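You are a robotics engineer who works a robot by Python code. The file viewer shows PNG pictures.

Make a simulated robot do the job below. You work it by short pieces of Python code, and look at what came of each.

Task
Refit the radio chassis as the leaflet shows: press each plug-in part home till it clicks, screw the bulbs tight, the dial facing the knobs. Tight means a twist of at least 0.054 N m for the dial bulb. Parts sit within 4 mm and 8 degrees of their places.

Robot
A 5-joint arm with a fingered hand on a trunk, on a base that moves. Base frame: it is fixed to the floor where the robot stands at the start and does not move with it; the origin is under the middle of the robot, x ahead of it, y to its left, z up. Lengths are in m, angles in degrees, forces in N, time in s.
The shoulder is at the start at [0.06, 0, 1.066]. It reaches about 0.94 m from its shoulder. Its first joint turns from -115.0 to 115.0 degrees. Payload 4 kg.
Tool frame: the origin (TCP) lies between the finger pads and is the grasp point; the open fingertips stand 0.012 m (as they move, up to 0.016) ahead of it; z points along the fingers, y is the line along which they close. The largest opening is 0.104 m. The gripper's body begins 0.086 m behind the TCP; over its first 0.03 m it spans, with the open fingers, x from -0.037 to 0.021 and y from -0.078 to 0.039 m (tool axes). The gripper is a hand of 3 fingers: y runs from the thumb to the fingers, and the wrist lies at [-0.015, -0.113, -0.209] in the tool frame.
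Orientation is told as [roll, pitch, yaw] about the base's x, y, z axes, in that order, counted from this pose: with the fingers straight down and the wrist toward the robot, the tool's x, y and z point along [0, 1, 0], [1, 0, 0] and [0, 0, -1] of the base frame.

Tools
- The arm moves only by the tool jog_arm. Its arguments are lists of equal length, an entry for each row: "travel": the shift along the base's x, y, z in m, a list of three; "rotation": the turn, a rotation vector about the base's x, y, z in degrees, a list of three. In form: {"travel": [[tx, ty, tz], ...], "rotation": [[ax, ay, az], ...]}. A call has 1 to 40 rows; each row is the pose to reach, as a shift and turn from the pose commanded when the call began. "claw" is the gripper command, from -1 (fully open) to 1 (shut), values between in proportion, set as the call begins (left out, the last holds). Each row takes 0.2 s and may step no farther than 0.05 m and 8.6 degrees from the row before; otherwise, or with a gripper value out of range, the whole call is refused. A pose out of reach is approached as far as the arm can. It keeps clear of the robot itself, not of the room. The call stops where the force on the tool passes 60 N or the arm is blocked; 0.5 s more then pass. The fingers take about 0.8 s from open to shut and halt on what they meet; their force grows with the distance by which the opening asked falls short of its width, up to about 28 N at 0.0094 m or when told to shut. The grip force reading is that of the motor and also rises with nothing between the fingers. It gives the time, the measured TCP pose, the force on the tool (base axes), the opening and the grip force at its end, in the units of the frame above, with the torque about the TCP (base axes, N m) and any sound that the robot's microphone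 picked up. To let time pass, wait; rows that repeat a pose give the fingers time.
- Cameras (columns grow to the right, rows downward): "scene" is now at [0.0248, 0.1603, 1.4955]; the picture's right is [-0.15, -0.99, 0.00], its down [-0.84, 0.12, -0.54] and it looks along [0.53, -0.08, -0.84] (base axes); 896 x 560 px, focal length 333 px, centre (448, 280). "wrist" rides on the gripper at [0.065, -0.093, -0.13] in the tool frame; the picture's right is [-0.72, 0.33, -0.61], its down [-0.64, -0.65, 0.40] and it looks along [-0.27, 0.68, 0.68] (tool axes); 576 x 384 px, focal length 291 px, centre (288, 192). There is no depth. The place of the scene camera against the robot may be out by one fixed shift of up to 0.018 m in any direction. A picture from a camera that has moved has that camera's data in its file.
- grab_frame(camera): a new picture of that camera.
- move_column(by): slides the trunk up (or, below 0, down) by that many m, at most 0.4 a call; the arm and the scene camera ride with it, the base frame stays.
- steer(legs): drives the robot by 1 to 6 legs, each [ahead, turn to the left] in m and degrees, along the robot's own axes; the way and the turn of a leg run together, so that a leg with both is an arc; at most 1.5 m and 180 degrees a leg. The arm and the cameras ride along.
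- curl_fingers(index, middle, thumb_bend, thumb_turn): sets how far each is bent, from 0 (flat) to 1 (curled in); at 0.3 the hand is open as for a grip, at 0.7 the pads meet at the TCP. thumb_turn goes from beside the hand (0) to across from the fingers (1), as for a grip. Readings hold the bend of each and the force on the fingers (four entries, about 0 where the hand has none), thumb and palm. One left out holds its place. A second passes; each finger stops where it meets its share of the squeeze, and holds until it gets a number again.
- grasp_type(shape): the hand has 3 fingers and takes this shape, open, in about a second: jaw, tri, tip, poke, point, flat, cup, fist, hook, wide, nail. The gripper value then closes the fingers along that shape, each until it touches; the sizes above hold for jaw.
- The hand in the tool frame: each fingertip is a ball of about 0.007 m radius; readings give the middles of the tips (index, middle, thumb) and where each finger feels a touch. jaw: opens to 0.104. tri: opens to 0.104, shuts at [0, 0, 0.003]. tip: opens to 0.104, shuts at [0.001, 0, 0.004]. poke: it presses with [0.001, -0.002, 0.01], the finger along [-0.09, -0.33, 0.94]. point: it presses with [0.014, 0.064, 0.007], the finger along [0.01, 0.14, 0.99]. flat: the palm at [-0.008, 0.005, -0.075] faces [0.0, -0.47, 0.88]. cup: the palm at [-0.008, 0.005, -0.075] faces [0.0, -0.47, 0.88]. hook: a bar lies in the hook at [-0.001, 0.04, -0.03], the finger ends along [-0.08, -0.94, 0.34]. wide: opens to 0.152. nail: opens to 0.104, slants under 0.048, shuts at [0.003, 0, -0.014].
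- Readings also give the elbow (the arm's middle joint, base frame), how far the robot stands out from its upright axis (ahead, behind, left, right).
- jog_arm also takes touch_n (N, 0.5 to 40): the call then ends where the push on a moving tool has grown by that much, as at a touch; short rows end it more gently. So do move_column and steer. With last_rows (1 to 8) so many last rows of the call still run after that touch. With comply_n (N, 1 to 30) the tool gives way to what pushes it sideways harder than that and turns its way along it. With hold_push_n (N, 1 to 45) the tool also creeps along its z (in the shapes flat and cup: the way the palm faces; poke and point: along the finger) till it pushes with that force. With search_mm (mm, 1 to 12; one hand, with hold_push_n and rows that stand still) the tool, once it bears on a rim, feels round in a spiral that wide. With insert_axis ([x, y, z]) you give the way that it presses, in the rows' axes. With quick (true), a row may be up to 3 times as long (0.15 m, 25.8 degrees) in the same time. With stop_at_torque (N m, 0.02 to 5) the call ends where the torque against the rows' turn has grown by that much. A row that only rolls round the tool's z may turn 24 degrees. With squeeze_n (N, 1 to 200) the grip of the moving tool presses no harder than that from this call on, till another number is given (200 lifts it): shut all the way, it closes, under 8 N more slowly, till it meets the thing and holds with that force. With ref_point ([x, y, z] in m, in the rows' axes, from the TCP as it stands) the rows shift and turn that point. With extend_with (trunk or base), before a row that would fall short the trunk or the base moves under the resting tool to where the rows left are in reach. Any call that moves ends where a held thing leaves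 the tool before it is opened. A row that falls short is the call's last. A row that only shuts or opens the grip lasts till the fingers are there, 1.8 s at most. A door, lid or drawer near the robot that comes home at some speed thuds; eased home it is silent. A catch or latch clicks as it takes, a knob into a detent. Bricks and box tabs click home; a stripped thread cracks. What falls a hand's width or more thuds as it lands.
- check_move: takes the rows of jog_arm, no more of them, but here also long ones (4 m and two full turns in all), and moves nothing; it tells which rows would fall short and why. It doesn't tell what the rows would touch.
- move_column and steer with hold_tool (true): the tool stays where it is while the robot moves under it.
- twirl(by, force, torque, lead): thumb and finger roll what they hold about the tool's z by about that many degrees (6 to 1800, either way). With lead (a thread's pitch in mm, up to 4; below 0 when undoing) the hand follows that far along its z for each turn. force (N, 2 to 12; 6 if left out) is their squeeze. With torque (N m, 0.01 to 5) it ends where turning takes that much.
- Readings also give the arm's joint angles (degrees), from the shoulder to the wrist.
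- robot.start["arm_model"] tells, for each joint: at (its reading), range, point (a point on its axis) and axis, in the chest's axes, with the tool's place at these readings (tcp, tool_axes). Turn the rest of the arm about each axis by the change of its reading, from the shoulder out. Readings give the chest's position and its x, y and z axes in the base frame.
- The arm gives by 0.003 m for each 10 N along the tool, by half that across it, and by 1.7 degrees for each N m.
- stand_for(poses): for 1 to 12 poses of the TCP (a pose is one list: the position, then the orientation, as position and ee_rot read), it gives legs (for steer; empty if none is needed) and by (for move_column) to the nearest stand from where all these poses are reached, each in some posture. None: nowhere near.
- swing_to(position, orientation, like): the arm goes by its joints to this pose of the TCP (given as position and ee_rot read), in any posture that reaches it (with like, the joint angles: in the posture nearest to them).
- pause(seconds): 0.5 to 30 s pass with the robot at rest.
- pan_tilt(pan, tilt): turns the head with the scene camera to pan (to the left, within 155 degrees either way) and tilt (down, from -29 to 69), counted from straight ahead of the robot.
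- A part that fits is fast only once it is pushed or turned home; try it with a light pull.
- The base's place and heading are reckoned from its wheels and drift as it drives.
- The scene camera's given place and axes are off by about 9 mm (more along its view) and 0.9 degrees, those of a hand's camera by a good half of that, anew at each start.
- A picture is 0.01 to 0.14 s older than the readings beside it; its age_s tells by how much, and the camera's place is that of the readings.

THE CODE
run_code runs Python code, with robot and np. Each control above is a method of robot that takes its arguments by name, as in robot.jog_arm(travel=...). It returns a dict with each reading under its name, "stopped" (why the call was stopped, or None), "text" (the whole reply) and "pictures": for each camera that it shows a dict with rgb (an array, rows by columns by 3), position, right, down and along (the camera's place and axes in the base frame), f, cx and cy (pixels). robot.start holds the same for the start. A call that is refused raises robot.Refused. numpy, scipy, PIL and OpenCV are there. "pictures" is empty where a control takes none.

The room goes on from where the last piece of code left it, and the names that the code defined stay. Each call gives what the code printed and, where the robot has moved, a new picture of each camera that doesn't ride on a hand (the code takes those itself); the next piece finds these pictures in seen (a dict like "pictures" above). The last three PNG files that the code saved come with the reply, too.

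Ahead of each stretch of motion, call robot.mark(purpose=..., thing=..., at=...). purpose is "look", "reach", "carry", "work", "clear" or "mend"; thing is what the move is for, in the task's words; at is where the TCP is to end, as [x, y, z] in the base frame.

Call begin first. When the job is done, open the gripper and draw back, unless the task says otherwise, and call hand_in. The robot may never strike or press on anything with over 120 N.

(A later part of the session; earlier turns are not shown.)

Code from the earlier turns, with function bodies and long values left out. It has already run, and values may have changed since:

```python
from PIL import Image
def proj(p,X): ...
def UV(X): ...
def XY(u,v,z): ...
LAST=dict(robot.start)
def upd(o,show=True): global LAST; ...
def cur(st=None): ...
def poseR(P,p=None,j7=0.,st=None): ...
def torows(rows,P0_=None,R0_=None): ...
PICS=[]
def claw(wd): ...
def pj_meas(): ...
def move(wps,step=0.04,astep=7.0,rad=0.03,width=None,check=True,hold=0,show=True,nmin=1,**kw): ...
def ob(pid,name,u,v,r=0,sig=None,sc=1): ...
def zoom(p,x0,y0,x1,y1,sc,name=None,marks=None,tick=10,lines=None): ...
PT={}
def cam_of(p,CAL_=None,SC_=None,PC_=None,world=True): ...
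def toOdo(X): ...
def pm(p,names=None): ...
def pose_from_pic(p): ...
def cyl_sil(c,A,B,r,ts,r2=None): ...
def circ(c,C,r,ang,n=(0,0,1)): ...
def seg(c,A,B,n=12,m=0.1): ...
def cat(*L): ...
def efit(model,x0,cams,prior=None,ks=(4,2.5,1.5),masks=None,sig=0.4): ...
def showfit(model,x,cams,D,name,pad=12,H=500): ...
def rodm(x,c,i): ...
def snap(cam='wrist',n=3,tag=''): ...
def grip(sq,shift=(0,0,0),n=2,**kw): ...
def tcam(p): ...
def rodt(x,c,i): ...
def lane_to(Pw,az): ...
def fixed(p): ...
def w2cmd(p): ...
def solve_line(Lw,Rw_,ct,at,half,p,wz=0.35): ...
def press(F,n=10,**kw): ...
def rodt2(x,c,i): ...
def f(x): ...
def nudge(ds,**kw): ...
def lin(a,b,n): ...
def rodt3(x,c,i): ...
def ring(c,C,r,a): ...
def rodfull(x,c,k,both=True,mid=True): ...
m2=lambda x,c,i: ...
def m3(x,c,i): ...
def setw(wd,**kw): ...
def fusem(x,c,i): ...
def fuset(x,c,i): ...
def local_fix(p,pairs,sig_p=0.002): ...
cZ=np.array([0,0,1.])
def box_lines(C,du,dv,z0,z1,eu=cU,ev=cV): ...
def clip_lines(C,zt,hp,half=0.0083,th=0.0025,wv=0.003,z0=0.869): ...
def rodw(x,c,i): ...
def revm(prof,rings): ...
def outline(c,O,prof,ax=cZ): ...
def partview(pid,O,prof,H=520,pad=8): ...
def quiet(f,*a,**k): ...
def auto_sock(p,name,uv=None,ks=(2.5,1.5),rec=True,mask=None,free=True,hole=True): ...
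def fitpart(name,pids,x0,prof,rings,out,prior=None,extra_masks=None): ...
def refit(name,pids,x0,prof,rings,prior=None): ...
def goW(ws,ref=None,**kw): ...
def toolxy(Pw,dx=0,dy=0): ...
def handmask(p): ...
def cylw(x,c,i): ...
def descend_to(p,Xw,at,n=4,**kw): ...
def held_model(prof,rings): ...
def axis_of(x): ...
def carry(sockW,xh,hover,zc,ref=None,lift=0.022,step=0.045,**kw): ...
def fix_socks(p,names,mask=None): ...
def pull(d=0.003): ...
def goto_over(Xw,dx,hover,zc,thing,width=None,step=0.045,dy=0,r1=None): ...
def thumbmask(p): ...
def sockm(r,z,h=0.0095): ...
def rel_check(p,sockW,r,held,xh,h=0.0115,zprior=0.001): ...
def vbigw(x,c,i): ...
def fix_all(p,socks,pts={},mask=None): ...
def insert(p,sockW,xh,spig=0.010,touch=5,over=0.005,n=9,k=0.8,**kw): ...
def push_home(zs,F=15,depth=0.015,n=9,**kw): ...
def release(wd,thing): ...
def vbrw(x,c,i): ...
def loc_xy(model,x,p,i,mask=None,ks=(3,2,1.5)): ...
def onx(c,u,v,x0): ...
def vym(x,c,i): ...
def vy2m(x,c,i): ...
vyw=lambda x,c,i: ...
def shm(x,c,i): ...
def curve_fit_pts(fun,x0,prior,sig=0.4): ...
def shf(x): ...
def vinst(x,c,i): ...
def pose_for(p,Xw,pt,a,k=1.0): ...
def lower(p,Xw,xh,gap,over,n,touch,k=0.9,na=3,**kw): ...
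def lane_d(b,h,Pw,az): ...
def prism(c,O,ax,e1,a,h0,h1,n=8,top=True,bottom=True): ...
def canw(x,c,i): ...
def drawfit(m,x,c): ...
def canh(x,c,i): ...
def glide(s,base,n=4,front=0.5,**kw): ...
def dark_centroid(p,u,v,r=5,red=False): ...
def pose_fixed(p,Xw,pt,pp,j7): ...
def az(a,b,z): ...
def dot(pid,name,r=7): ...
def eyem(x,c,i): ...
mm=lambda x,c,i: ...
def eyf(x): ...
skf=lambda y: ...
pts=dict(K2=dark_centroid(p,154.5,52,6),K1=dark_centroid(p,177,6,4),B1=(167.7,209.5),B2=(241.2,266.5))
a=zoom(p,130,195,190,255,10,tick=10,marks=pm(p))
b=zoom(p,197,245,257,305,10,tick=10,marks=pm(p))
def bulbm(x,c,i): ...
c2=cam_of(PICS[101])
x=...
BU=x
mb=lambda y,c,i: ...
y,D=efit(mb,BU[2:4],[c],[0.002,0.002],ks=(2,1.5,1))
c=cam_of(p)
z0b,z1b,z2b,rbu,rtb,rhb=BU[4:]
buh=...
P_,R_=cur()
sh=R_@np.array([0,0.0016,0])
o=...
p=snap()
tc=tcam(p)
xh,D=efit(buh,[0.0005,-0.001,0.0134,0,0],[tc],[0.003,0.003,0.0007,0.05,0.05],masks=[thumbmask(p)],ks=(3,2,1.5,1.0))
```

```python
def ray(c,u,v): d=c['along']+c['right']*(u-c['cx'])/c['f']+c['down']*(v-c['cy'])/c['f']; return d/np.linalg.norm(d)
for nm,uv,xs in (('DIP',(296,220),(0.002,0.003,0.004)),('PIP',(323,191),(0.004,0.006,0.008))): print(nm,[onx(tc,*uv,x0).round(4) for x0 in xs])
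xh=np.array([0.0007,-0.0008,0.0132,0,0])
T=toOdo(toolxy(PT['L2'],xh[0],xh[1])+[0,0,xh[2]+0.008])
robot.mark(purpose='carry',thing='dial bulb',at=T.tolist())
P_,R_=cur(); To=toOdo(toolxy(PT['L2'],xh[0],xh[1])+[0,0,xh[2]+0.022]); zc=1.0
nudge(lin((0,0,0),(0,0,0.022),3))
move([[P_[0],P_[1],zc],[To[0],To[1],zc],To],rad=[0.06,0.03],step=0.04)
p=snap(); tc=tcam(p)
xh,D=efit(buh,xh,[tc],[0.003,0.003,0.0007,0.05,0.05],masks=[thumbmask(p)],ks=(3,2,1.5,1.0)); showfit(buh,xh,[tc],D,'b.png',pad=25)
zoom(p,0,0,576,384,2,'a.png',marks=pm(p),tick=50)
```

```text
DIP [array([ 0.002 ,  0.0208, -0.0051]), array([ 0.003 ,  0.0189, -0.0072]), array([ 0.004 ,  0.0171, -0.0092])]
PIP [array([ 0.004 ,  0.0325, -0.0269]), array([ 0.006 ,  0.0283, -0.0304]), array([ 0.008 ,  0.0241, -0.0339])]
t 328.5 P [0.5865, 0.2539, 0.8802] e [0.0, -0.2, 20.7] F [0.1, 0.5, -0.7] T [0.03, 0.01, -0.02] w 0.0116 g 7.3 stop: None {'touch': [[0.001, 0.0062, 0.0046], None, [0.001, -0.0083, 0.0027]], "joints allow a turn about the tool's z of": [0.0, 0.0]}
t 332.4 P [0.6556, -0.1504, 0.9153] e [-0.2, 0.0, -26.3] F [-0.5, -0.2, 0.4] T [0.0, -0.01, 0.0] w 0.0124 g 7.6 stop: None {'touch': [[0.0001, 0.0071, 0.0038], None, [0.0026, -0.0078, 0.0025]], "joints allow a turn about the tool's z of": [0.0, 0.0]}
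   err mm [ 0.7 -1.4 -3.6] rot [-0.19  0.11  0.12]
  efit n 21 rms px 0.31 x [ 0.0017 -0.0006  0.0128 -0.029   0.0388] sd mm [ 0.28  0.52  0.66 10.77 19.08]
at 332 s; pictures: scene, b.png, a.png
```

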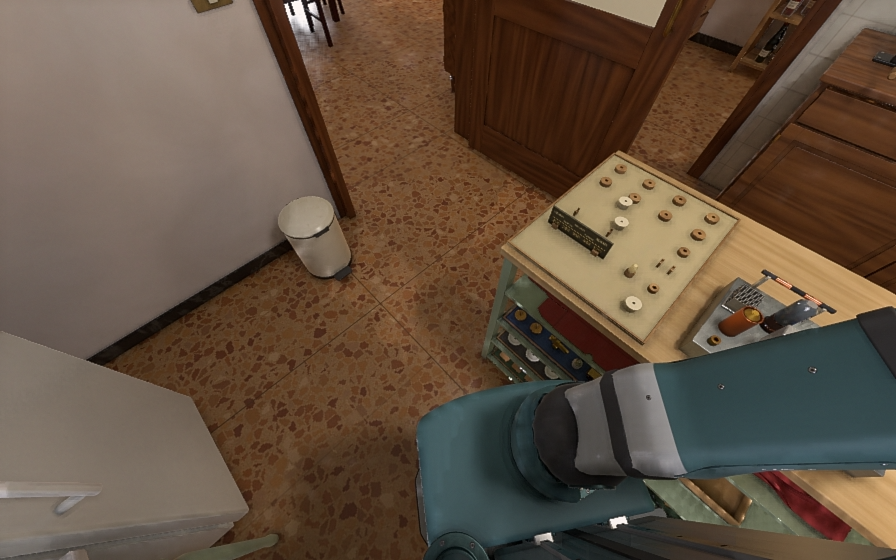

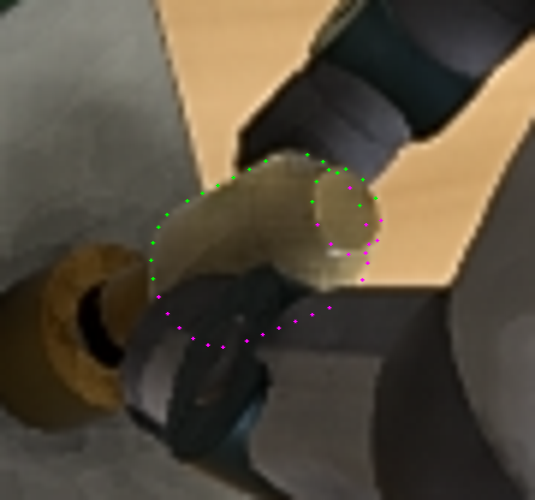

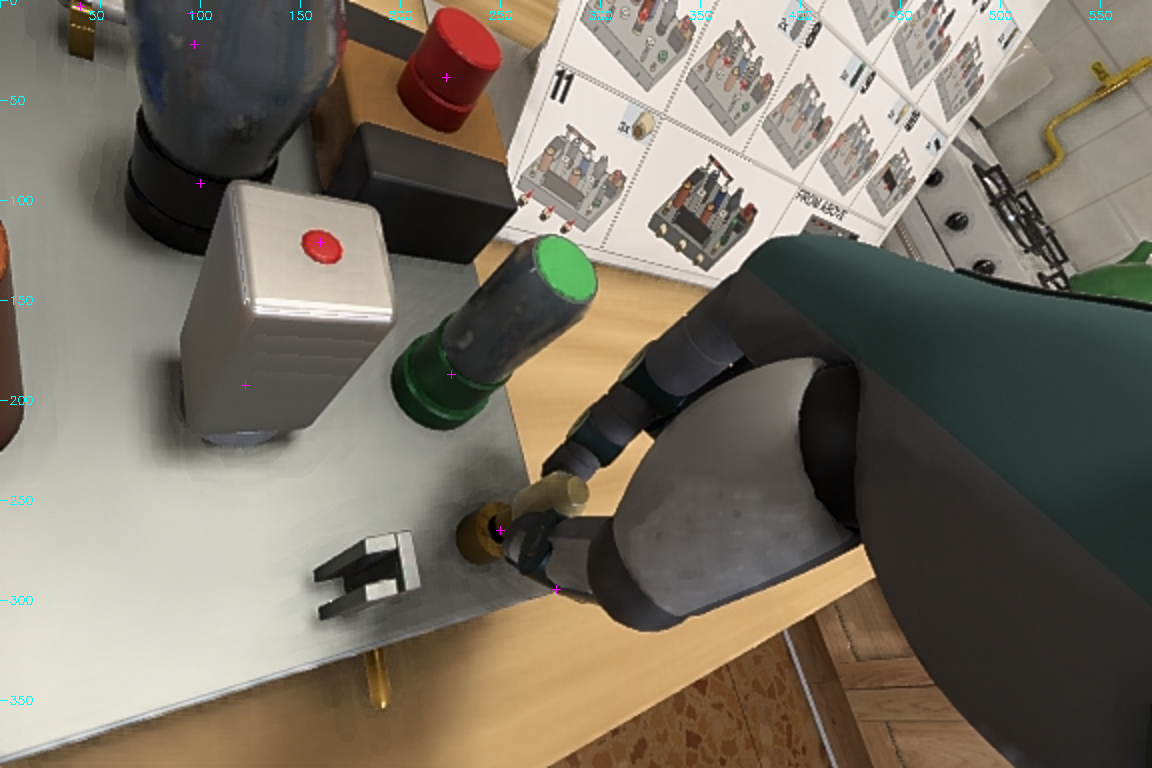

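```python
u=dot(p['id'],'D2',12); c=cam_of(p)
def sockm(x,c,i):
    C=np.array([x[0],x[1],PT['L2'][2]]); return cat(circ(c,C-cZ*0.014,0.0089,np.arange(-70,71,10)),cyl_sil(c,C-cZ*0.014,C,0.0089,[0.2,0.5,0.8]),circ(c,C,0.0089,np.arange(-80,81,10)),circ(c,C,0.0046,np.arange(-70,71,14)))
ys,D=efit(sockm,PT['L2'][:2],[c],[0.003,0.003],masks=[thumbmask(p)],ks=(3,2,1.5))
uL=proj(c,np.r_[ys,PT['L2'][2]]); print(uL); ob(p['id'],'L2',*uL,sig=0.4)
local_fix(p,[(PT['D2'],u),(PT['L2'],uL)],0.0015); c=cam_of(p)
q=dict(p); q['rgb']=(255*(p['rgb']/255.)**0.5).astype(np.uint8)
an=np.arange(0,361,5.)
zoom(q,222,225,302,290,14,'a.png',tick=5)
L=[(circ(c,PT['L2'],0.0089,an)[0],(0,255,255)),(circ(c,PT['L2'],0.0046,an)[0],(0,255,255)),(circ(c,PT['L2']-cZ*0.014,0.0089,an)[0],(0,255,255))]
a=axis_of(xh)
L+=[(circ(tc,xh[:3]+a*h,r,an,a)[0],(255,0,255)) for h,r in ((0,rbu),(0.0155,rbu),(0.0212,0.0042),(-0.012,0.004))]
zoom(q,222,225,302,290,14,'b.png',tick=5,lines=L)
```

```text
117 D2 [161.4 123.5] [1.2 2. ]
  efit n 44 rms px 0.16 x [ 0.6575 -0.1566] sd mm [0.06 0.06]
[250.3389 264.3777]
  local fix mm [-0.4925  1.0747  1.7509] res [ 0.1 -0.2 -0.1  0.3]
at 332 s; pictures: a.png, b.png
```

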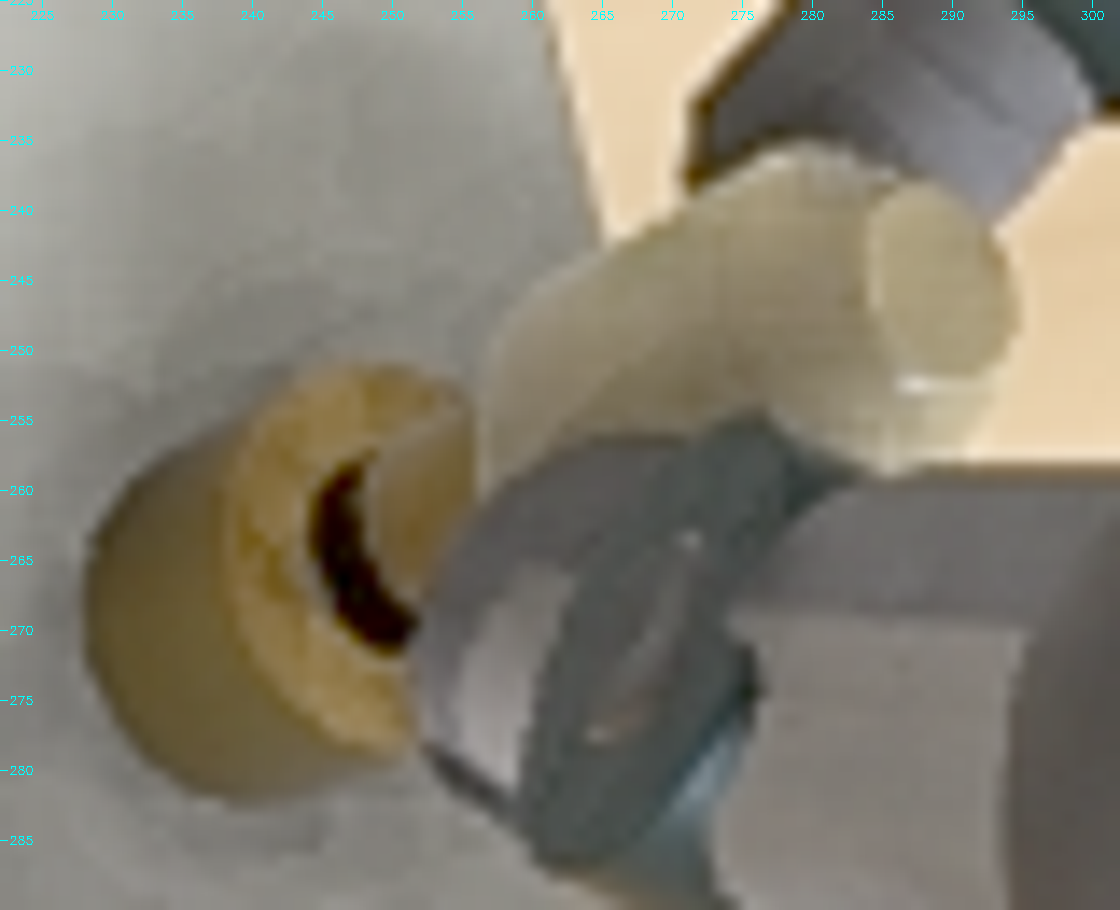

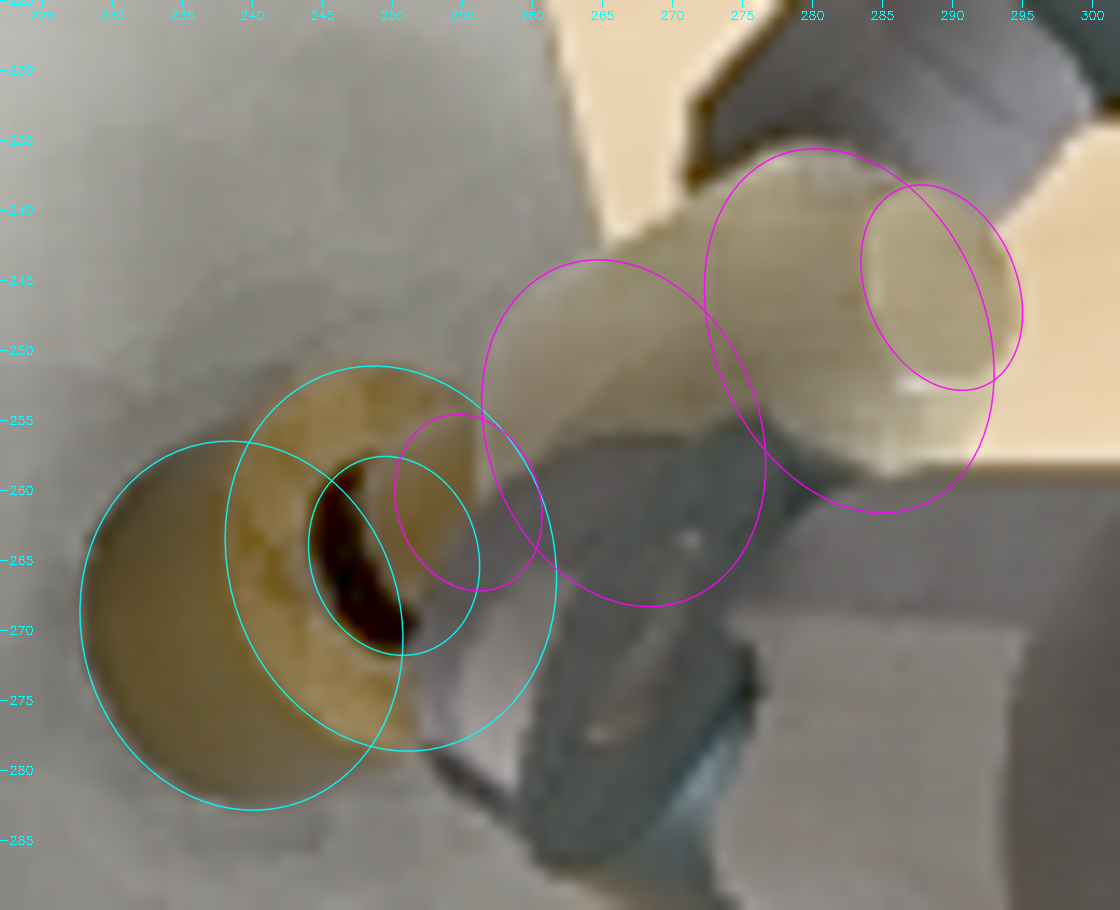

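```python
xh=np.array([0.0016,-0.0006,0.0129,-0.025,0.025]); a=axis_of(xh); xt=np.r_[xh[:3]-a*0.0143,xh[3:]]
robot.mark(purpose='work',thing='dial bulb',at=(cur()[0]-[0,0,0.02]).tolist())
zs,o=lower(p,PT['L2']-cZ*0.014,xt,0.003,0.001,10,2.5,k=0.3,na=2)
p=snap(); tc=tcam(p)
x,D=efit(buh,xh,[tc],[0.003,0.003,0.002,0.05,0.05],masks=[thumbmask(p)],ks=(3,2,1.5,1.0))
q=dict(p); q['rgb']=(255*(p['rgb']/255.)**0.5).astype(np.uint8)
zoom(q,222,215,312,290,12,'a.png',tick=5)
```

```text
lateral mm [ -0.7  -0.4 -19.2] lean [ 0.  -1.8] p,j7 [52.9 -0.3] -> [52.5 -0.9] TCP shift [ -0.7  -0.2 -19.2]
t 334.3 P [0.6552, -0.1498, 0.9077] e [-0.5, -0.4, -25.8] F [0.0, 0.1, 0.0] T [0.0, -0.02, 0.0] w 0.0129 g 7.2 stop: stopped in row 7: the force on the tool changed by as much as was asked; the commanded pose now lies on the row's line, as far along as the tool got {'touch': [[0.0009, 0.0073, 0.004], None, [0.0025, -0.0076, 0.0031]], "joints allow a turn about the tool's z of": [0.0, 0.0], 'stopped in row 7': "the force on the tool changed by as much as was asked; the commanded pose now lies on the row's line, as far along as the tool got"}
  left to seat mm 12.6 [6.6, 0.0, 0.0, 0.0, 6.3, 0.1] [[0.0008, 0.011, 0.0035], [-0.0084, -0.0026, -0.0578], [0.0021, -0.0141, 0.0026]] HEARD None
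  efit n 18 rms px 0.28 x [ 0.0017 -0.0004  0.0131 -0.0193  0.0087] sd mm [ 0.56  1.03  1.51 14.6  22.45]
at 334 s; pictures: scene, a.png
```

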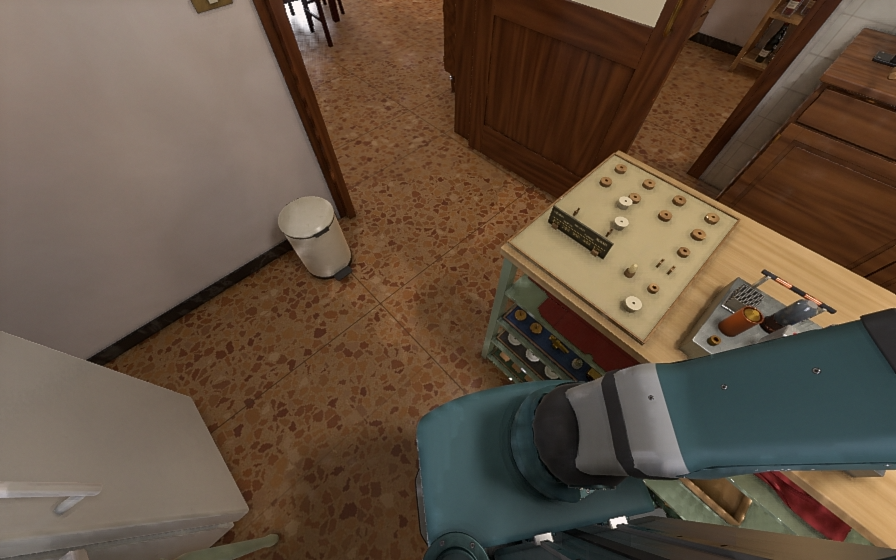

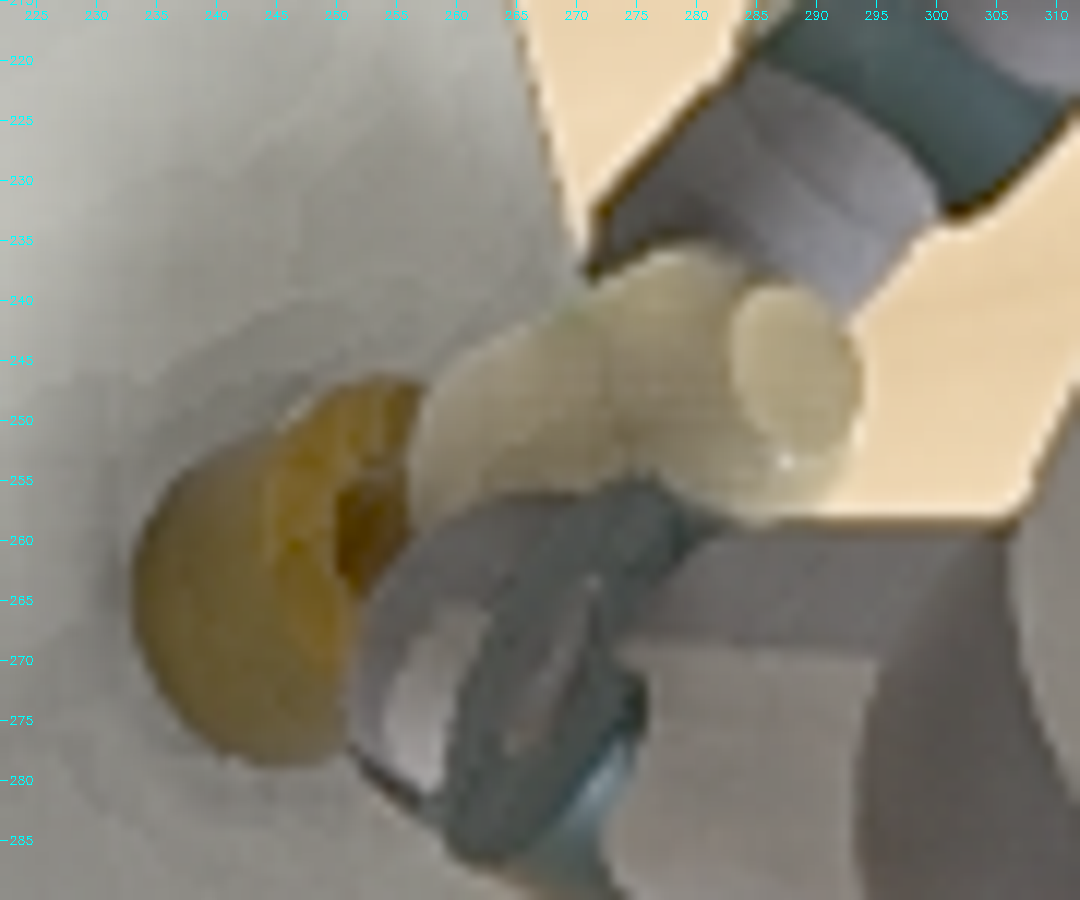

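```python
z_before=cur()[0][2]
o=nudge(lin((0,0,0),(0,0,-0.006),6),touch_n=4)
print('sank mm',1000*(z_before-cur()[0][2]),o.get('heard'),o['finger forces'])
p=snap(); tc=tcam(p)
x,D=efit(buh,xh,[tc],[0.003,0.003,0.002,0.05,0.05],masks=[thumbmask(p)],ks=(3,2,1.5,1.0))
q=dict(p); q['rgb']=(255*(p['rgb']/255.)**0.5).astype(np.uint8)
zoom(q,222,215,312,290,12,'a.png',tick=5)
```

```text
t 335.8 P [0.6555, -0.1498, 0.9074] e [-0.5, -0.4, -25.8] F [0.9, -0.4, 1.0] T [-0.02, -0.02, -0.03] w 0.0124 g 7.1 stop: stopped in row 5: the force on the tool changed by as much as was asked; the commanded pose now lies on the row's line, as far along as the tool got {'touch': [[0.0012, 0.0067, 0.0041], None, [0.0023, -0.0077, 0.0035]], "joints allow a turn about the tool's z of": [0.0, 0.0], 'stopped in row 5': "the force on the tool changed by as much as was asked; the commanded pose now lies on the row's line, as far along as the tool got"}
sank mm -1.8694454925595183 None [6.1, 0.0, 0.0, 0.1, 6.0, 0.1]
  efit n 22 rms px 0.32 x [ 0.0018 -0.0012  0.012  -0.0189  0.0051] sd mm [ 0.49  0.9   1.3  11.41 18.15]
at 336 s; pictures: scene, a.png
```

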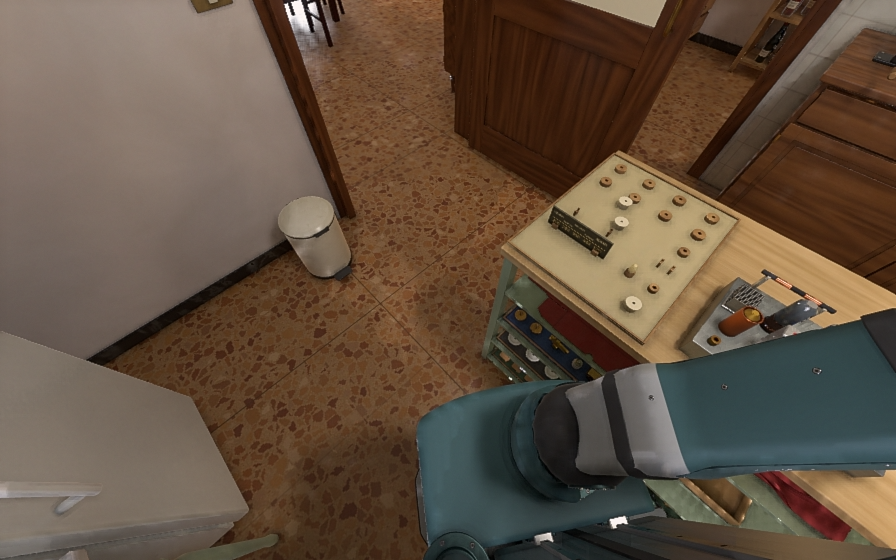

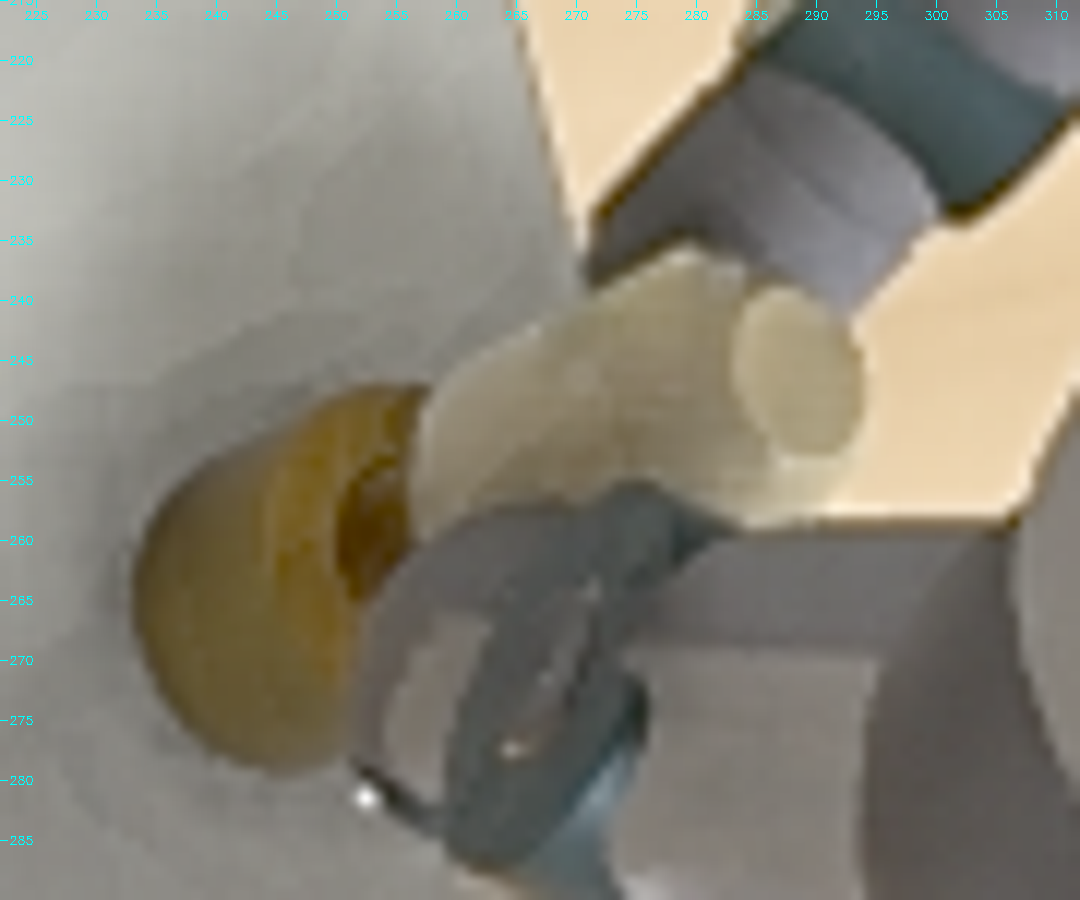

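```python
def bulb_h(p,sock):
    """height of the glass's lower end over the socket top, from the outlines of both"""
    c=cam_of(p); zt=PT[sock][2]
    def m(x,c,i):
        C=np.array([x[0],x[1],zt]); G=C+cZ*x[2]
        return cat(circ(c,C-cZ*0.014,0.0089,np.arange(-70,71,10)),cyl_sil(c,C-cZ*0.014,C,0.0089,[0.2,0.5,0.8]),circ(c,G,rbu,np.arange(-70,71,14)),cyl_sil(c,G,G+cZ*0.0155,rbu,np.linspace(0.1,0.9,5)),circ(c,G+cZ*0.0155,rbu,np.arange(120,241,15)),circ(c,G+cZ*0.0212,0.004,np.arange(0,360,30)))
    return m
def bulb_fit(p,sock,h0,out='b.png'):
    m=bulb_h(p,sock); c=cam_of(p)
    x,D=efit(m,np.r_[PT[sock][:2],h0],[c],[0.002,0.002,0.003],masks=[thumbmask(p)],ks=(3,2,1.5,1)); showfit(m,x,[c],D,out,pad=15); return x
x0_=bulb_fit(p,'L2',0.012,'a.png')
o=upd(robot.twirl(by=360,force=6,torque=0.07,lead=1.5)); print(o['text'])
p=snap(); x1_=bulb_fit(p,'L2',x0_[2]-0.0015)
```

```text
efit n 38 rms px 0.22 x [ 0.6561 -0.1566  0.0109] sd mm [0.07 0.08 0.17]
t 352.4 P [0.6542, -0.1508, 0.9053] e [-0.5, -0.4, -25.8] F [0.2, -0.1, 0.5] T [-0.02, 0.04, 0.02] w 0.0204 g 0.1 stop: None {'fingers rolled': 359.0, 'strokes': 8}
time_s: 352.4
position: [0.6542, -0.1508, 0.9053]
ee_rot: [-0.5, -0.4, -25.8]
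force: [0.2, -0.1, 0.5]
wrist_torque: [-0.02, 0.04, 0.02]
width: 0.0204
grip_force: 0.1
shape: tip
bend: [0.64, 0.95, 0.64, 1.0]
finger forces: [0.0, 0.0, 0.0, 0.1, 0.0, 0.0]
fingertips: [[0.0059, 0.0158, 0.005], [-0.0096, -0.0024, -0.0508], [-0.0034, -0.0183, 0.0033]]
joint angles: [101.7, 23.3, 0.0, 116.5, 0.0, 3.0, -0.9]
elbow: [0.3157, 0.0038, 1.362]
trunk travel left (down, up): [-0.577, 0.413]
robot x, y, heading: [0.1486, 0.0202, 74.8]
stands out: [0.286, 0.286, 0.326, 0.577]
chest position: [0.1499, 0.0195, 1.0636]
chest axes: [[0.2561, 0.9667, 0.0], [-0.9667, 0.2561, 0.0001], [0.0, 0.0, 1.0]]
head pan, tilt: [-8.5, 57.7]
fingers rolled: 359.0
strokes: 8
  efit n 48 rms px 0.23 x [ 0.6579 -0.1557  0.0083] sd mm [0.07 0.08 0.15]
at 352 s; pictures: scene, a.png, b.png
```

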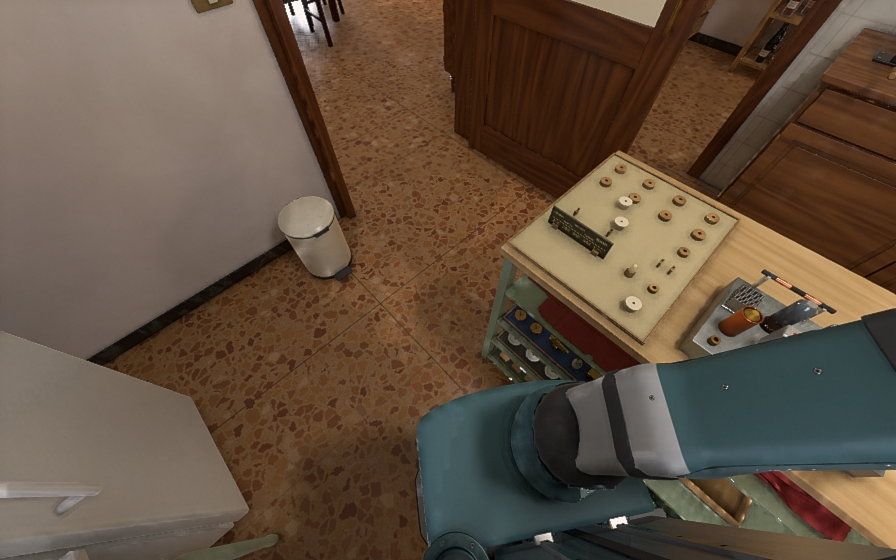

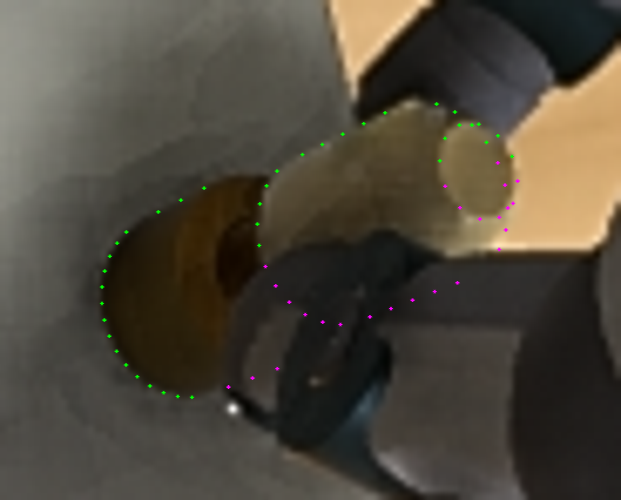

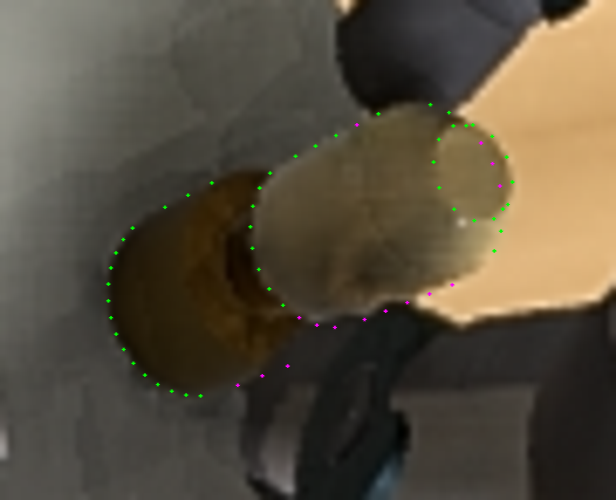

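```python
o=upd(robot.twirl(by=1300,force=9,torque=0.075,lead=2.6)); print(o['text'])
p=snap(); x2_=bulb_fit(p,'L2',0.002)
```

```text
t 379.0 P [0.6566, -0.1503, 0.9026] e [-0.5, -0.4, -25.8] F [0.5, -0.7, -0.7] T [0.0, -0.02, -0.01] w 0.0121 g 8.9 stop: the wrist has no room to roll {'mean force': [0.79, -1.6, -0.09], 'touch': [[-0.0001, 0.0059, 0.0041], None, [0.0006, -0.0086, 0.0028]], 'fingers rolled': 318.0, 'strokes': 9}
time_s: 379.0
position: [0.6566, -0.1503, 0.9026]
ee_rot: [-0.5, -0.4, -25.8]
force: [0.5, -0.7, -0.7]
mean force: [0.79, -1.6, -0.09]
wrist_torque: [0.0, -0.02, -0.01]
width: 0.0121
grip_force: 8.9
shape: tip
bend: [0.67, 1.0, 0.64, 1.0]
finger forces: [8.5, 0.0, 0.1, 0.0, 7.4, 0.0]
fingertips: [[0.001, 0.0118, 0.0038], [-0.0088, -0.0024, -0.0586], [-0.0004, -0.0138, 0.0014]]
touch: [[-0.0001, 0.0059, 0.0041], -, [0.0006, -0.0086, 0.0028]]
joint angles: [101.7, 23.7, 0.0, 116.5, 0.0, 2.5, -0.9]
elbow: [0.3162, 0.0009, 1.3584]
trunk travel left (down, up): [-0.577, 0.413]
robot x, y, heading: [0.1486, 0.0202, 74.8]
stands out: [0.286, 0.286, 0.326, 0.575]
chest position: [0.1501, 0.0194, 1.0636]
chest axes: [[0.2561, 0.9667, 0.0002], [-0.9667, 0.2561, 0.0003], [0.0002, -0.0002, 1.0]]
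head pan, tilt: [-8.5, 57.7]
fingers rolled: 318.0
strokes: 9
stopped: the wrist has no room to roll
  efit n 24 rms px 0.18 x [ 0.658  -0.1585  0.001 ] sd mm [0.08 0.09 0.31]
at 379 s; pictures: scene, b.png
```

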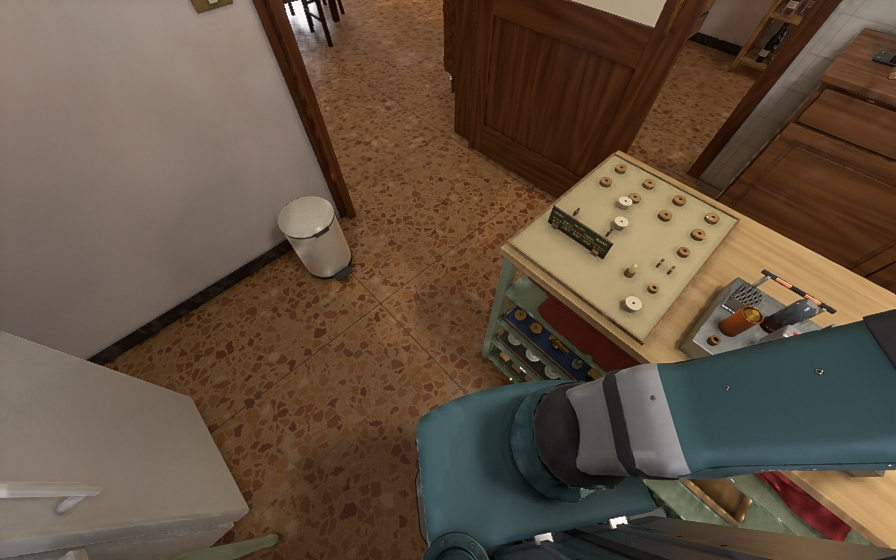

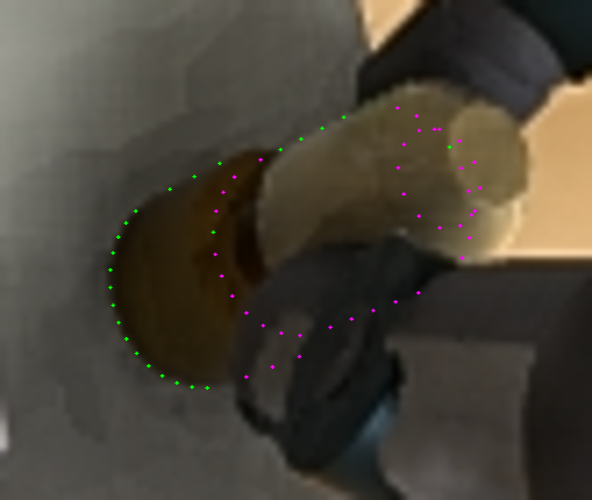

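```python
x2_=bulb_fit(p,'L2',0.0072,'b.png')
Pw,Rw=fixed(p); print(Rw.T@(np.r_[x2_[:2],PT['L2'][2]+x2_[2]]-Pw))
q=dict(p); q['rgb']=(255*(p['rgb']/255.)**0.5).astype(np.uint8)
zoom(q,222,200,332,290,10,'a.png',tick=5)
print([ (k,v) for k,v in o.items() if k not in('text','pictures')][-8:])
```

```text
efit n 37 rms px 0.16 x [ 0.658  -0.1585  0.0075] sd mm [0.07 0.08 0.17]
[ 0.0025 -0.002   0.0098]
[('trunk travel left (down, up)', [-0.577, 0.413]), ('robot x, y, heading', [0.1486, 0.0202, 74.8]), ('stands out', [0.286, 0.286, 0.326, 0.575]), ('chest position', [0.1501, 0.0194, 1.0636]), ('chest axes', [[0.2561, 0.9667, 0.0002], [-0.9667, 0.2561, 0.0003], [0.0002, -0.0002, 1.0]]), ('head pan, tilt', [-8.5, 57.7]), ('fingers rolled', 318.0), ('strokes', 9)]
at 379 s; pictures: b.png, a.png
```

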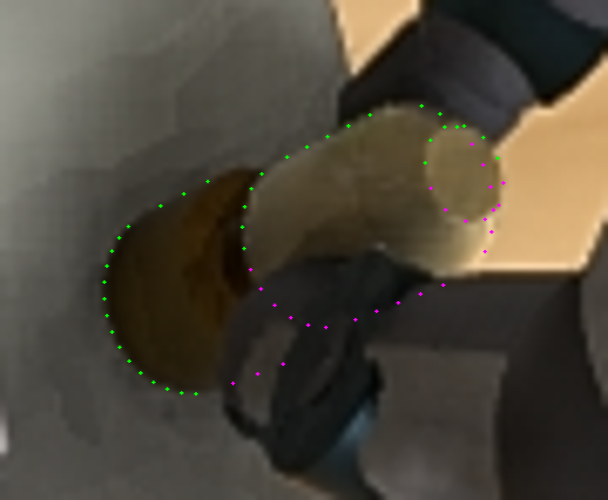

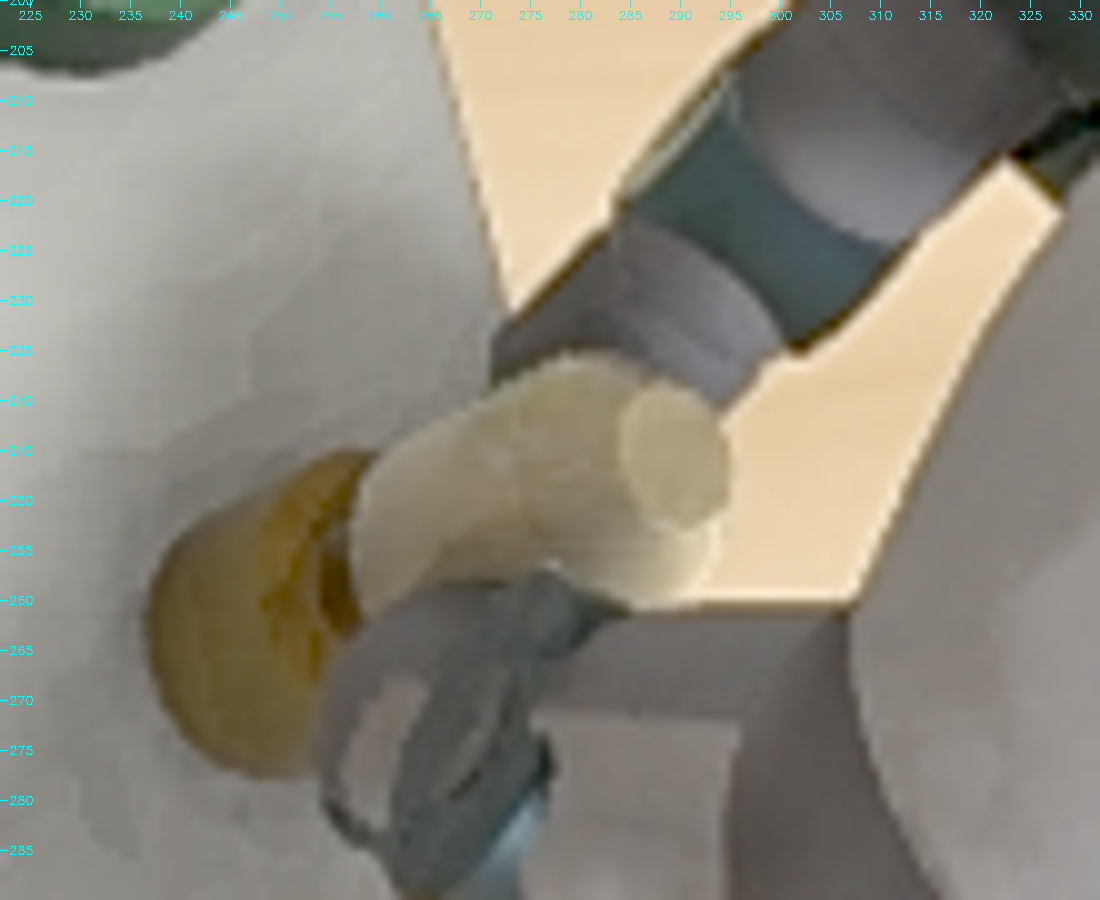

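```python
o=upd(robot.twirl(by=90,force=12,torque=0.064,lead=1.8)); print(o['text'])
p=snap(); x3_=bulb_fit(p,'L2',0.0072,'b.png')
```

```text
t 390.1 P [0.656, -0.1507, 0.9018] e [-0.5, -0.4, -25.9] F [-0.2, -1.2, -0.5] T [-0.01, 0.01, 0.01] w 0.0118 g 9.0 stop: the wrist has no room to roll {'mean force': [-0.01, -1.29, -0.12], 'touch': [[0.0014, 0.007, 0.0044], None, [0.0011, -0.0083, 0.0024]], 'fingers rolled': 58.0, 'strokes': 2}
time_s: 390.1
position: [0.656, -0.1507, 0.9018]
ee_rot: [-0.5, -0.4, -25.9]
force: [-0.2, -1.2, -0.5]
mean force: [-0.01, -1.29, -0.12]
wrist_torque: [-0.01, 0.01, 0.01]
width: 0.0118
grip_force: 9.0
shape: tip
bend: [0.66, 1.0, 0.66, 1.0]
finger forces: [8.2, 0.0, 0.1, 0.0, 7.7, 0.1]
fingertips: [[0.001, 0.0118, 0.0038], [-0.008, -0.0024, -0.0584], [-0.0006, -0.0137, 0.0025]]
touch: [[0.0014, 0.007, 0.0044], -, [0.0011, -0.0083, 0.0024]]
joint angles: [101.7, 23.6, 0.0, 116.6, 0.0, 2.5, -0.9]
elbow: [0.3179, 0.0017, 1.3608]
trunk travel left (down, up): [-0.577, 0.413]
robot x, y, heading: [0.1486, 0.0202, 74.8]
stands out: [0.286, 0.286, 0.326, 0.574]
chest position: [0.15, 0.0194, 1.0636]
chest axes: [[0.2561, 0.9667, 0.0002], [-0.9667, 0.2561, 0.0001], [0.0001, -0.0002, 1.0]]
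head pan, tilt: [-8.5, 57.7]
fingers rolled: 58.0
strokes: 2
stopped: the wrist has no room to roll
  efit n 40 rms px 0.15 x [ 0.657  -0.1574  0.0077] sd mm [0.07 0.08 0.15]
at 390 s; pictures: scene, b.png
```

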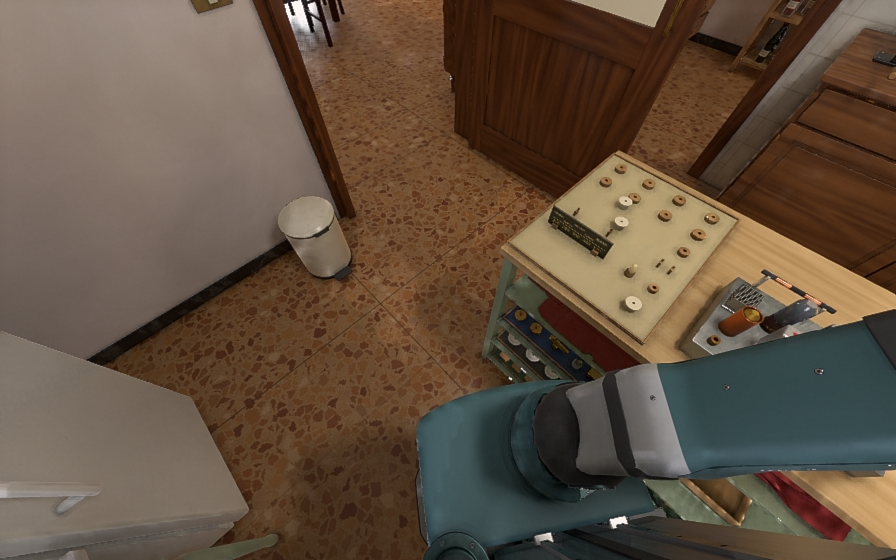

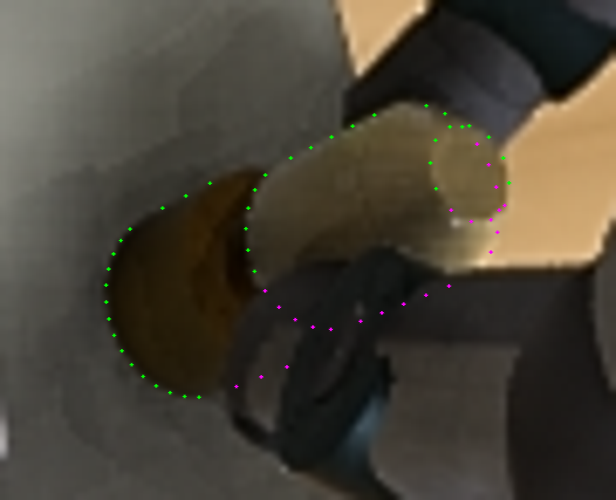

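```python
from scipy.optimize import brentq
def level_p(P,j7): return brentq(lambda pp: poseR(P,pp,j7)[2,1],5,85)
def twist_rows(j_to,n,piv=(0.0005,-0.001,0.003)):
    P_,R_=cur(); p0,j0=pj_meas(); R0_=poseR(P_,p0,j0); piv=np.array(piv); C=P_+R0_@piv; dp=p0-level_p(P_,j0); rows=[]
    for j in np.linspace(j0,j_to,n+1)[1:]:
        P=P_.copy()
        for _ in range(3): R=poseR(P,level_p(P,j)+dp,j); P=C-R@piv
        rows.append((P,R))
    yaw=lambda R: np.degrees(np.arctan2(R[1,1],R[0,1]))
    print('  j7 %.1f -> %.1f, yaw change %.1f, tilt %.1f'%(j0,j_to,yaw(rows[-1][1])-yaw(R0_),np.degrees(np.arccos(-rows[-1][1][2,2]))))
    return torows(rows,P_,R0_)
a=twist_rows(15,4); print(robot.check_move(**a)['text'])
o=grip(12,n=1)
o=upd(robot.jog_arm(**twist_rows(15,4),stop_at_torque=0.1)); print(o['fingertips'],o['finger forces'],o.get('heard'))
TS=[o['wrist_torque']]
for _ in range(3): TS.append(upd(robot.pause(seconds=0.5),False)['wrist_torque'])
print(TS,np.mean(TS,0),LAST['force'],LAST['fingertips'])
p=snap(); q=dict(p); q['rgb']=(255*(p['rgb']/255.)**0.5).astype(np.uint8); zoom(q,212,190,332,300,9,'a.png',tick=5)
```

```text
j7 -0.9 -> 15.0, yaw change -13.7, tilt 9.2
every row is in reach
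fingertips at the last pose, as now bent (base frame): [[0.664, -0.157, 0.899], [0.642, -0.163, 0.958], [0.645, -0.142, 0.899]]
t 390.7 P [0.656, -0.1507, 0.9019] e [-0.5, -0.4, -25.9] F [0.1, -1.3, -0.6] T [-0.06, 0.02, 0.03] w 0.0106 g 12.1 stop: None {'mean force': [-0.28, -1.13, -0.01], 'touch': [[0.001, 0.0075, 0.0047], None, [0.0007, -0.0082, 0.0033]], "joints allow a turn about the tool's z of": [0.0, 0.0]}
   fingers [10.6, 0.1, 0.1, 0.1, 10.3, 0.0] [[0.001, 0.0118, 0.0038], [-0.0085, -0.0019, -0.06], [-0.0006, -0.0137, 0.0025]] {'touch': [[0.001, 0.0075, 0.0047], None, [0.0007, -0.0082, 0.0033]]}
  j7 -0.8 -> 15.0, yaw change -13.6, tilt 9.3
t 391.8 P [0.656, -0.1504, 0.9019] e [9.1, -0.3, -39.3] F [-0.5, 0.3, -0.9] T [-0.01, 0.0, 0.01] w 0.01 g 12.2 stop: None {'touch': [[0.0004, 0.0073, 0.0041], None, [-0.0005, -0.008, 0.0027]], "joints allow a turn about the tool's z of": [0.0, 0.0]}
[[0.001, 0.0118, 0.0038], [-0.0085, -0.0019, -0.06], [-0.0018, -0.0127, 0.0021]] [11.0, 0.0, 0.0, 0.0, 11.4, 0.0] None
[[-0.01, 0.0, 0.01], [-0.04, 0.05, 0.06], [-0.08, -0.01, 0.02], [-0.03, 0.02, 0.01]] [-0.04   0.015  0.025] [-1.4, -0.2, 0.1] [[0.001, 0.0118, 0.0038], [-0.0085, -0.0019, -0.06], [-0.0006, -0.0127, 0.0018]]
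at 393 s; pictures: scene, a.png
```

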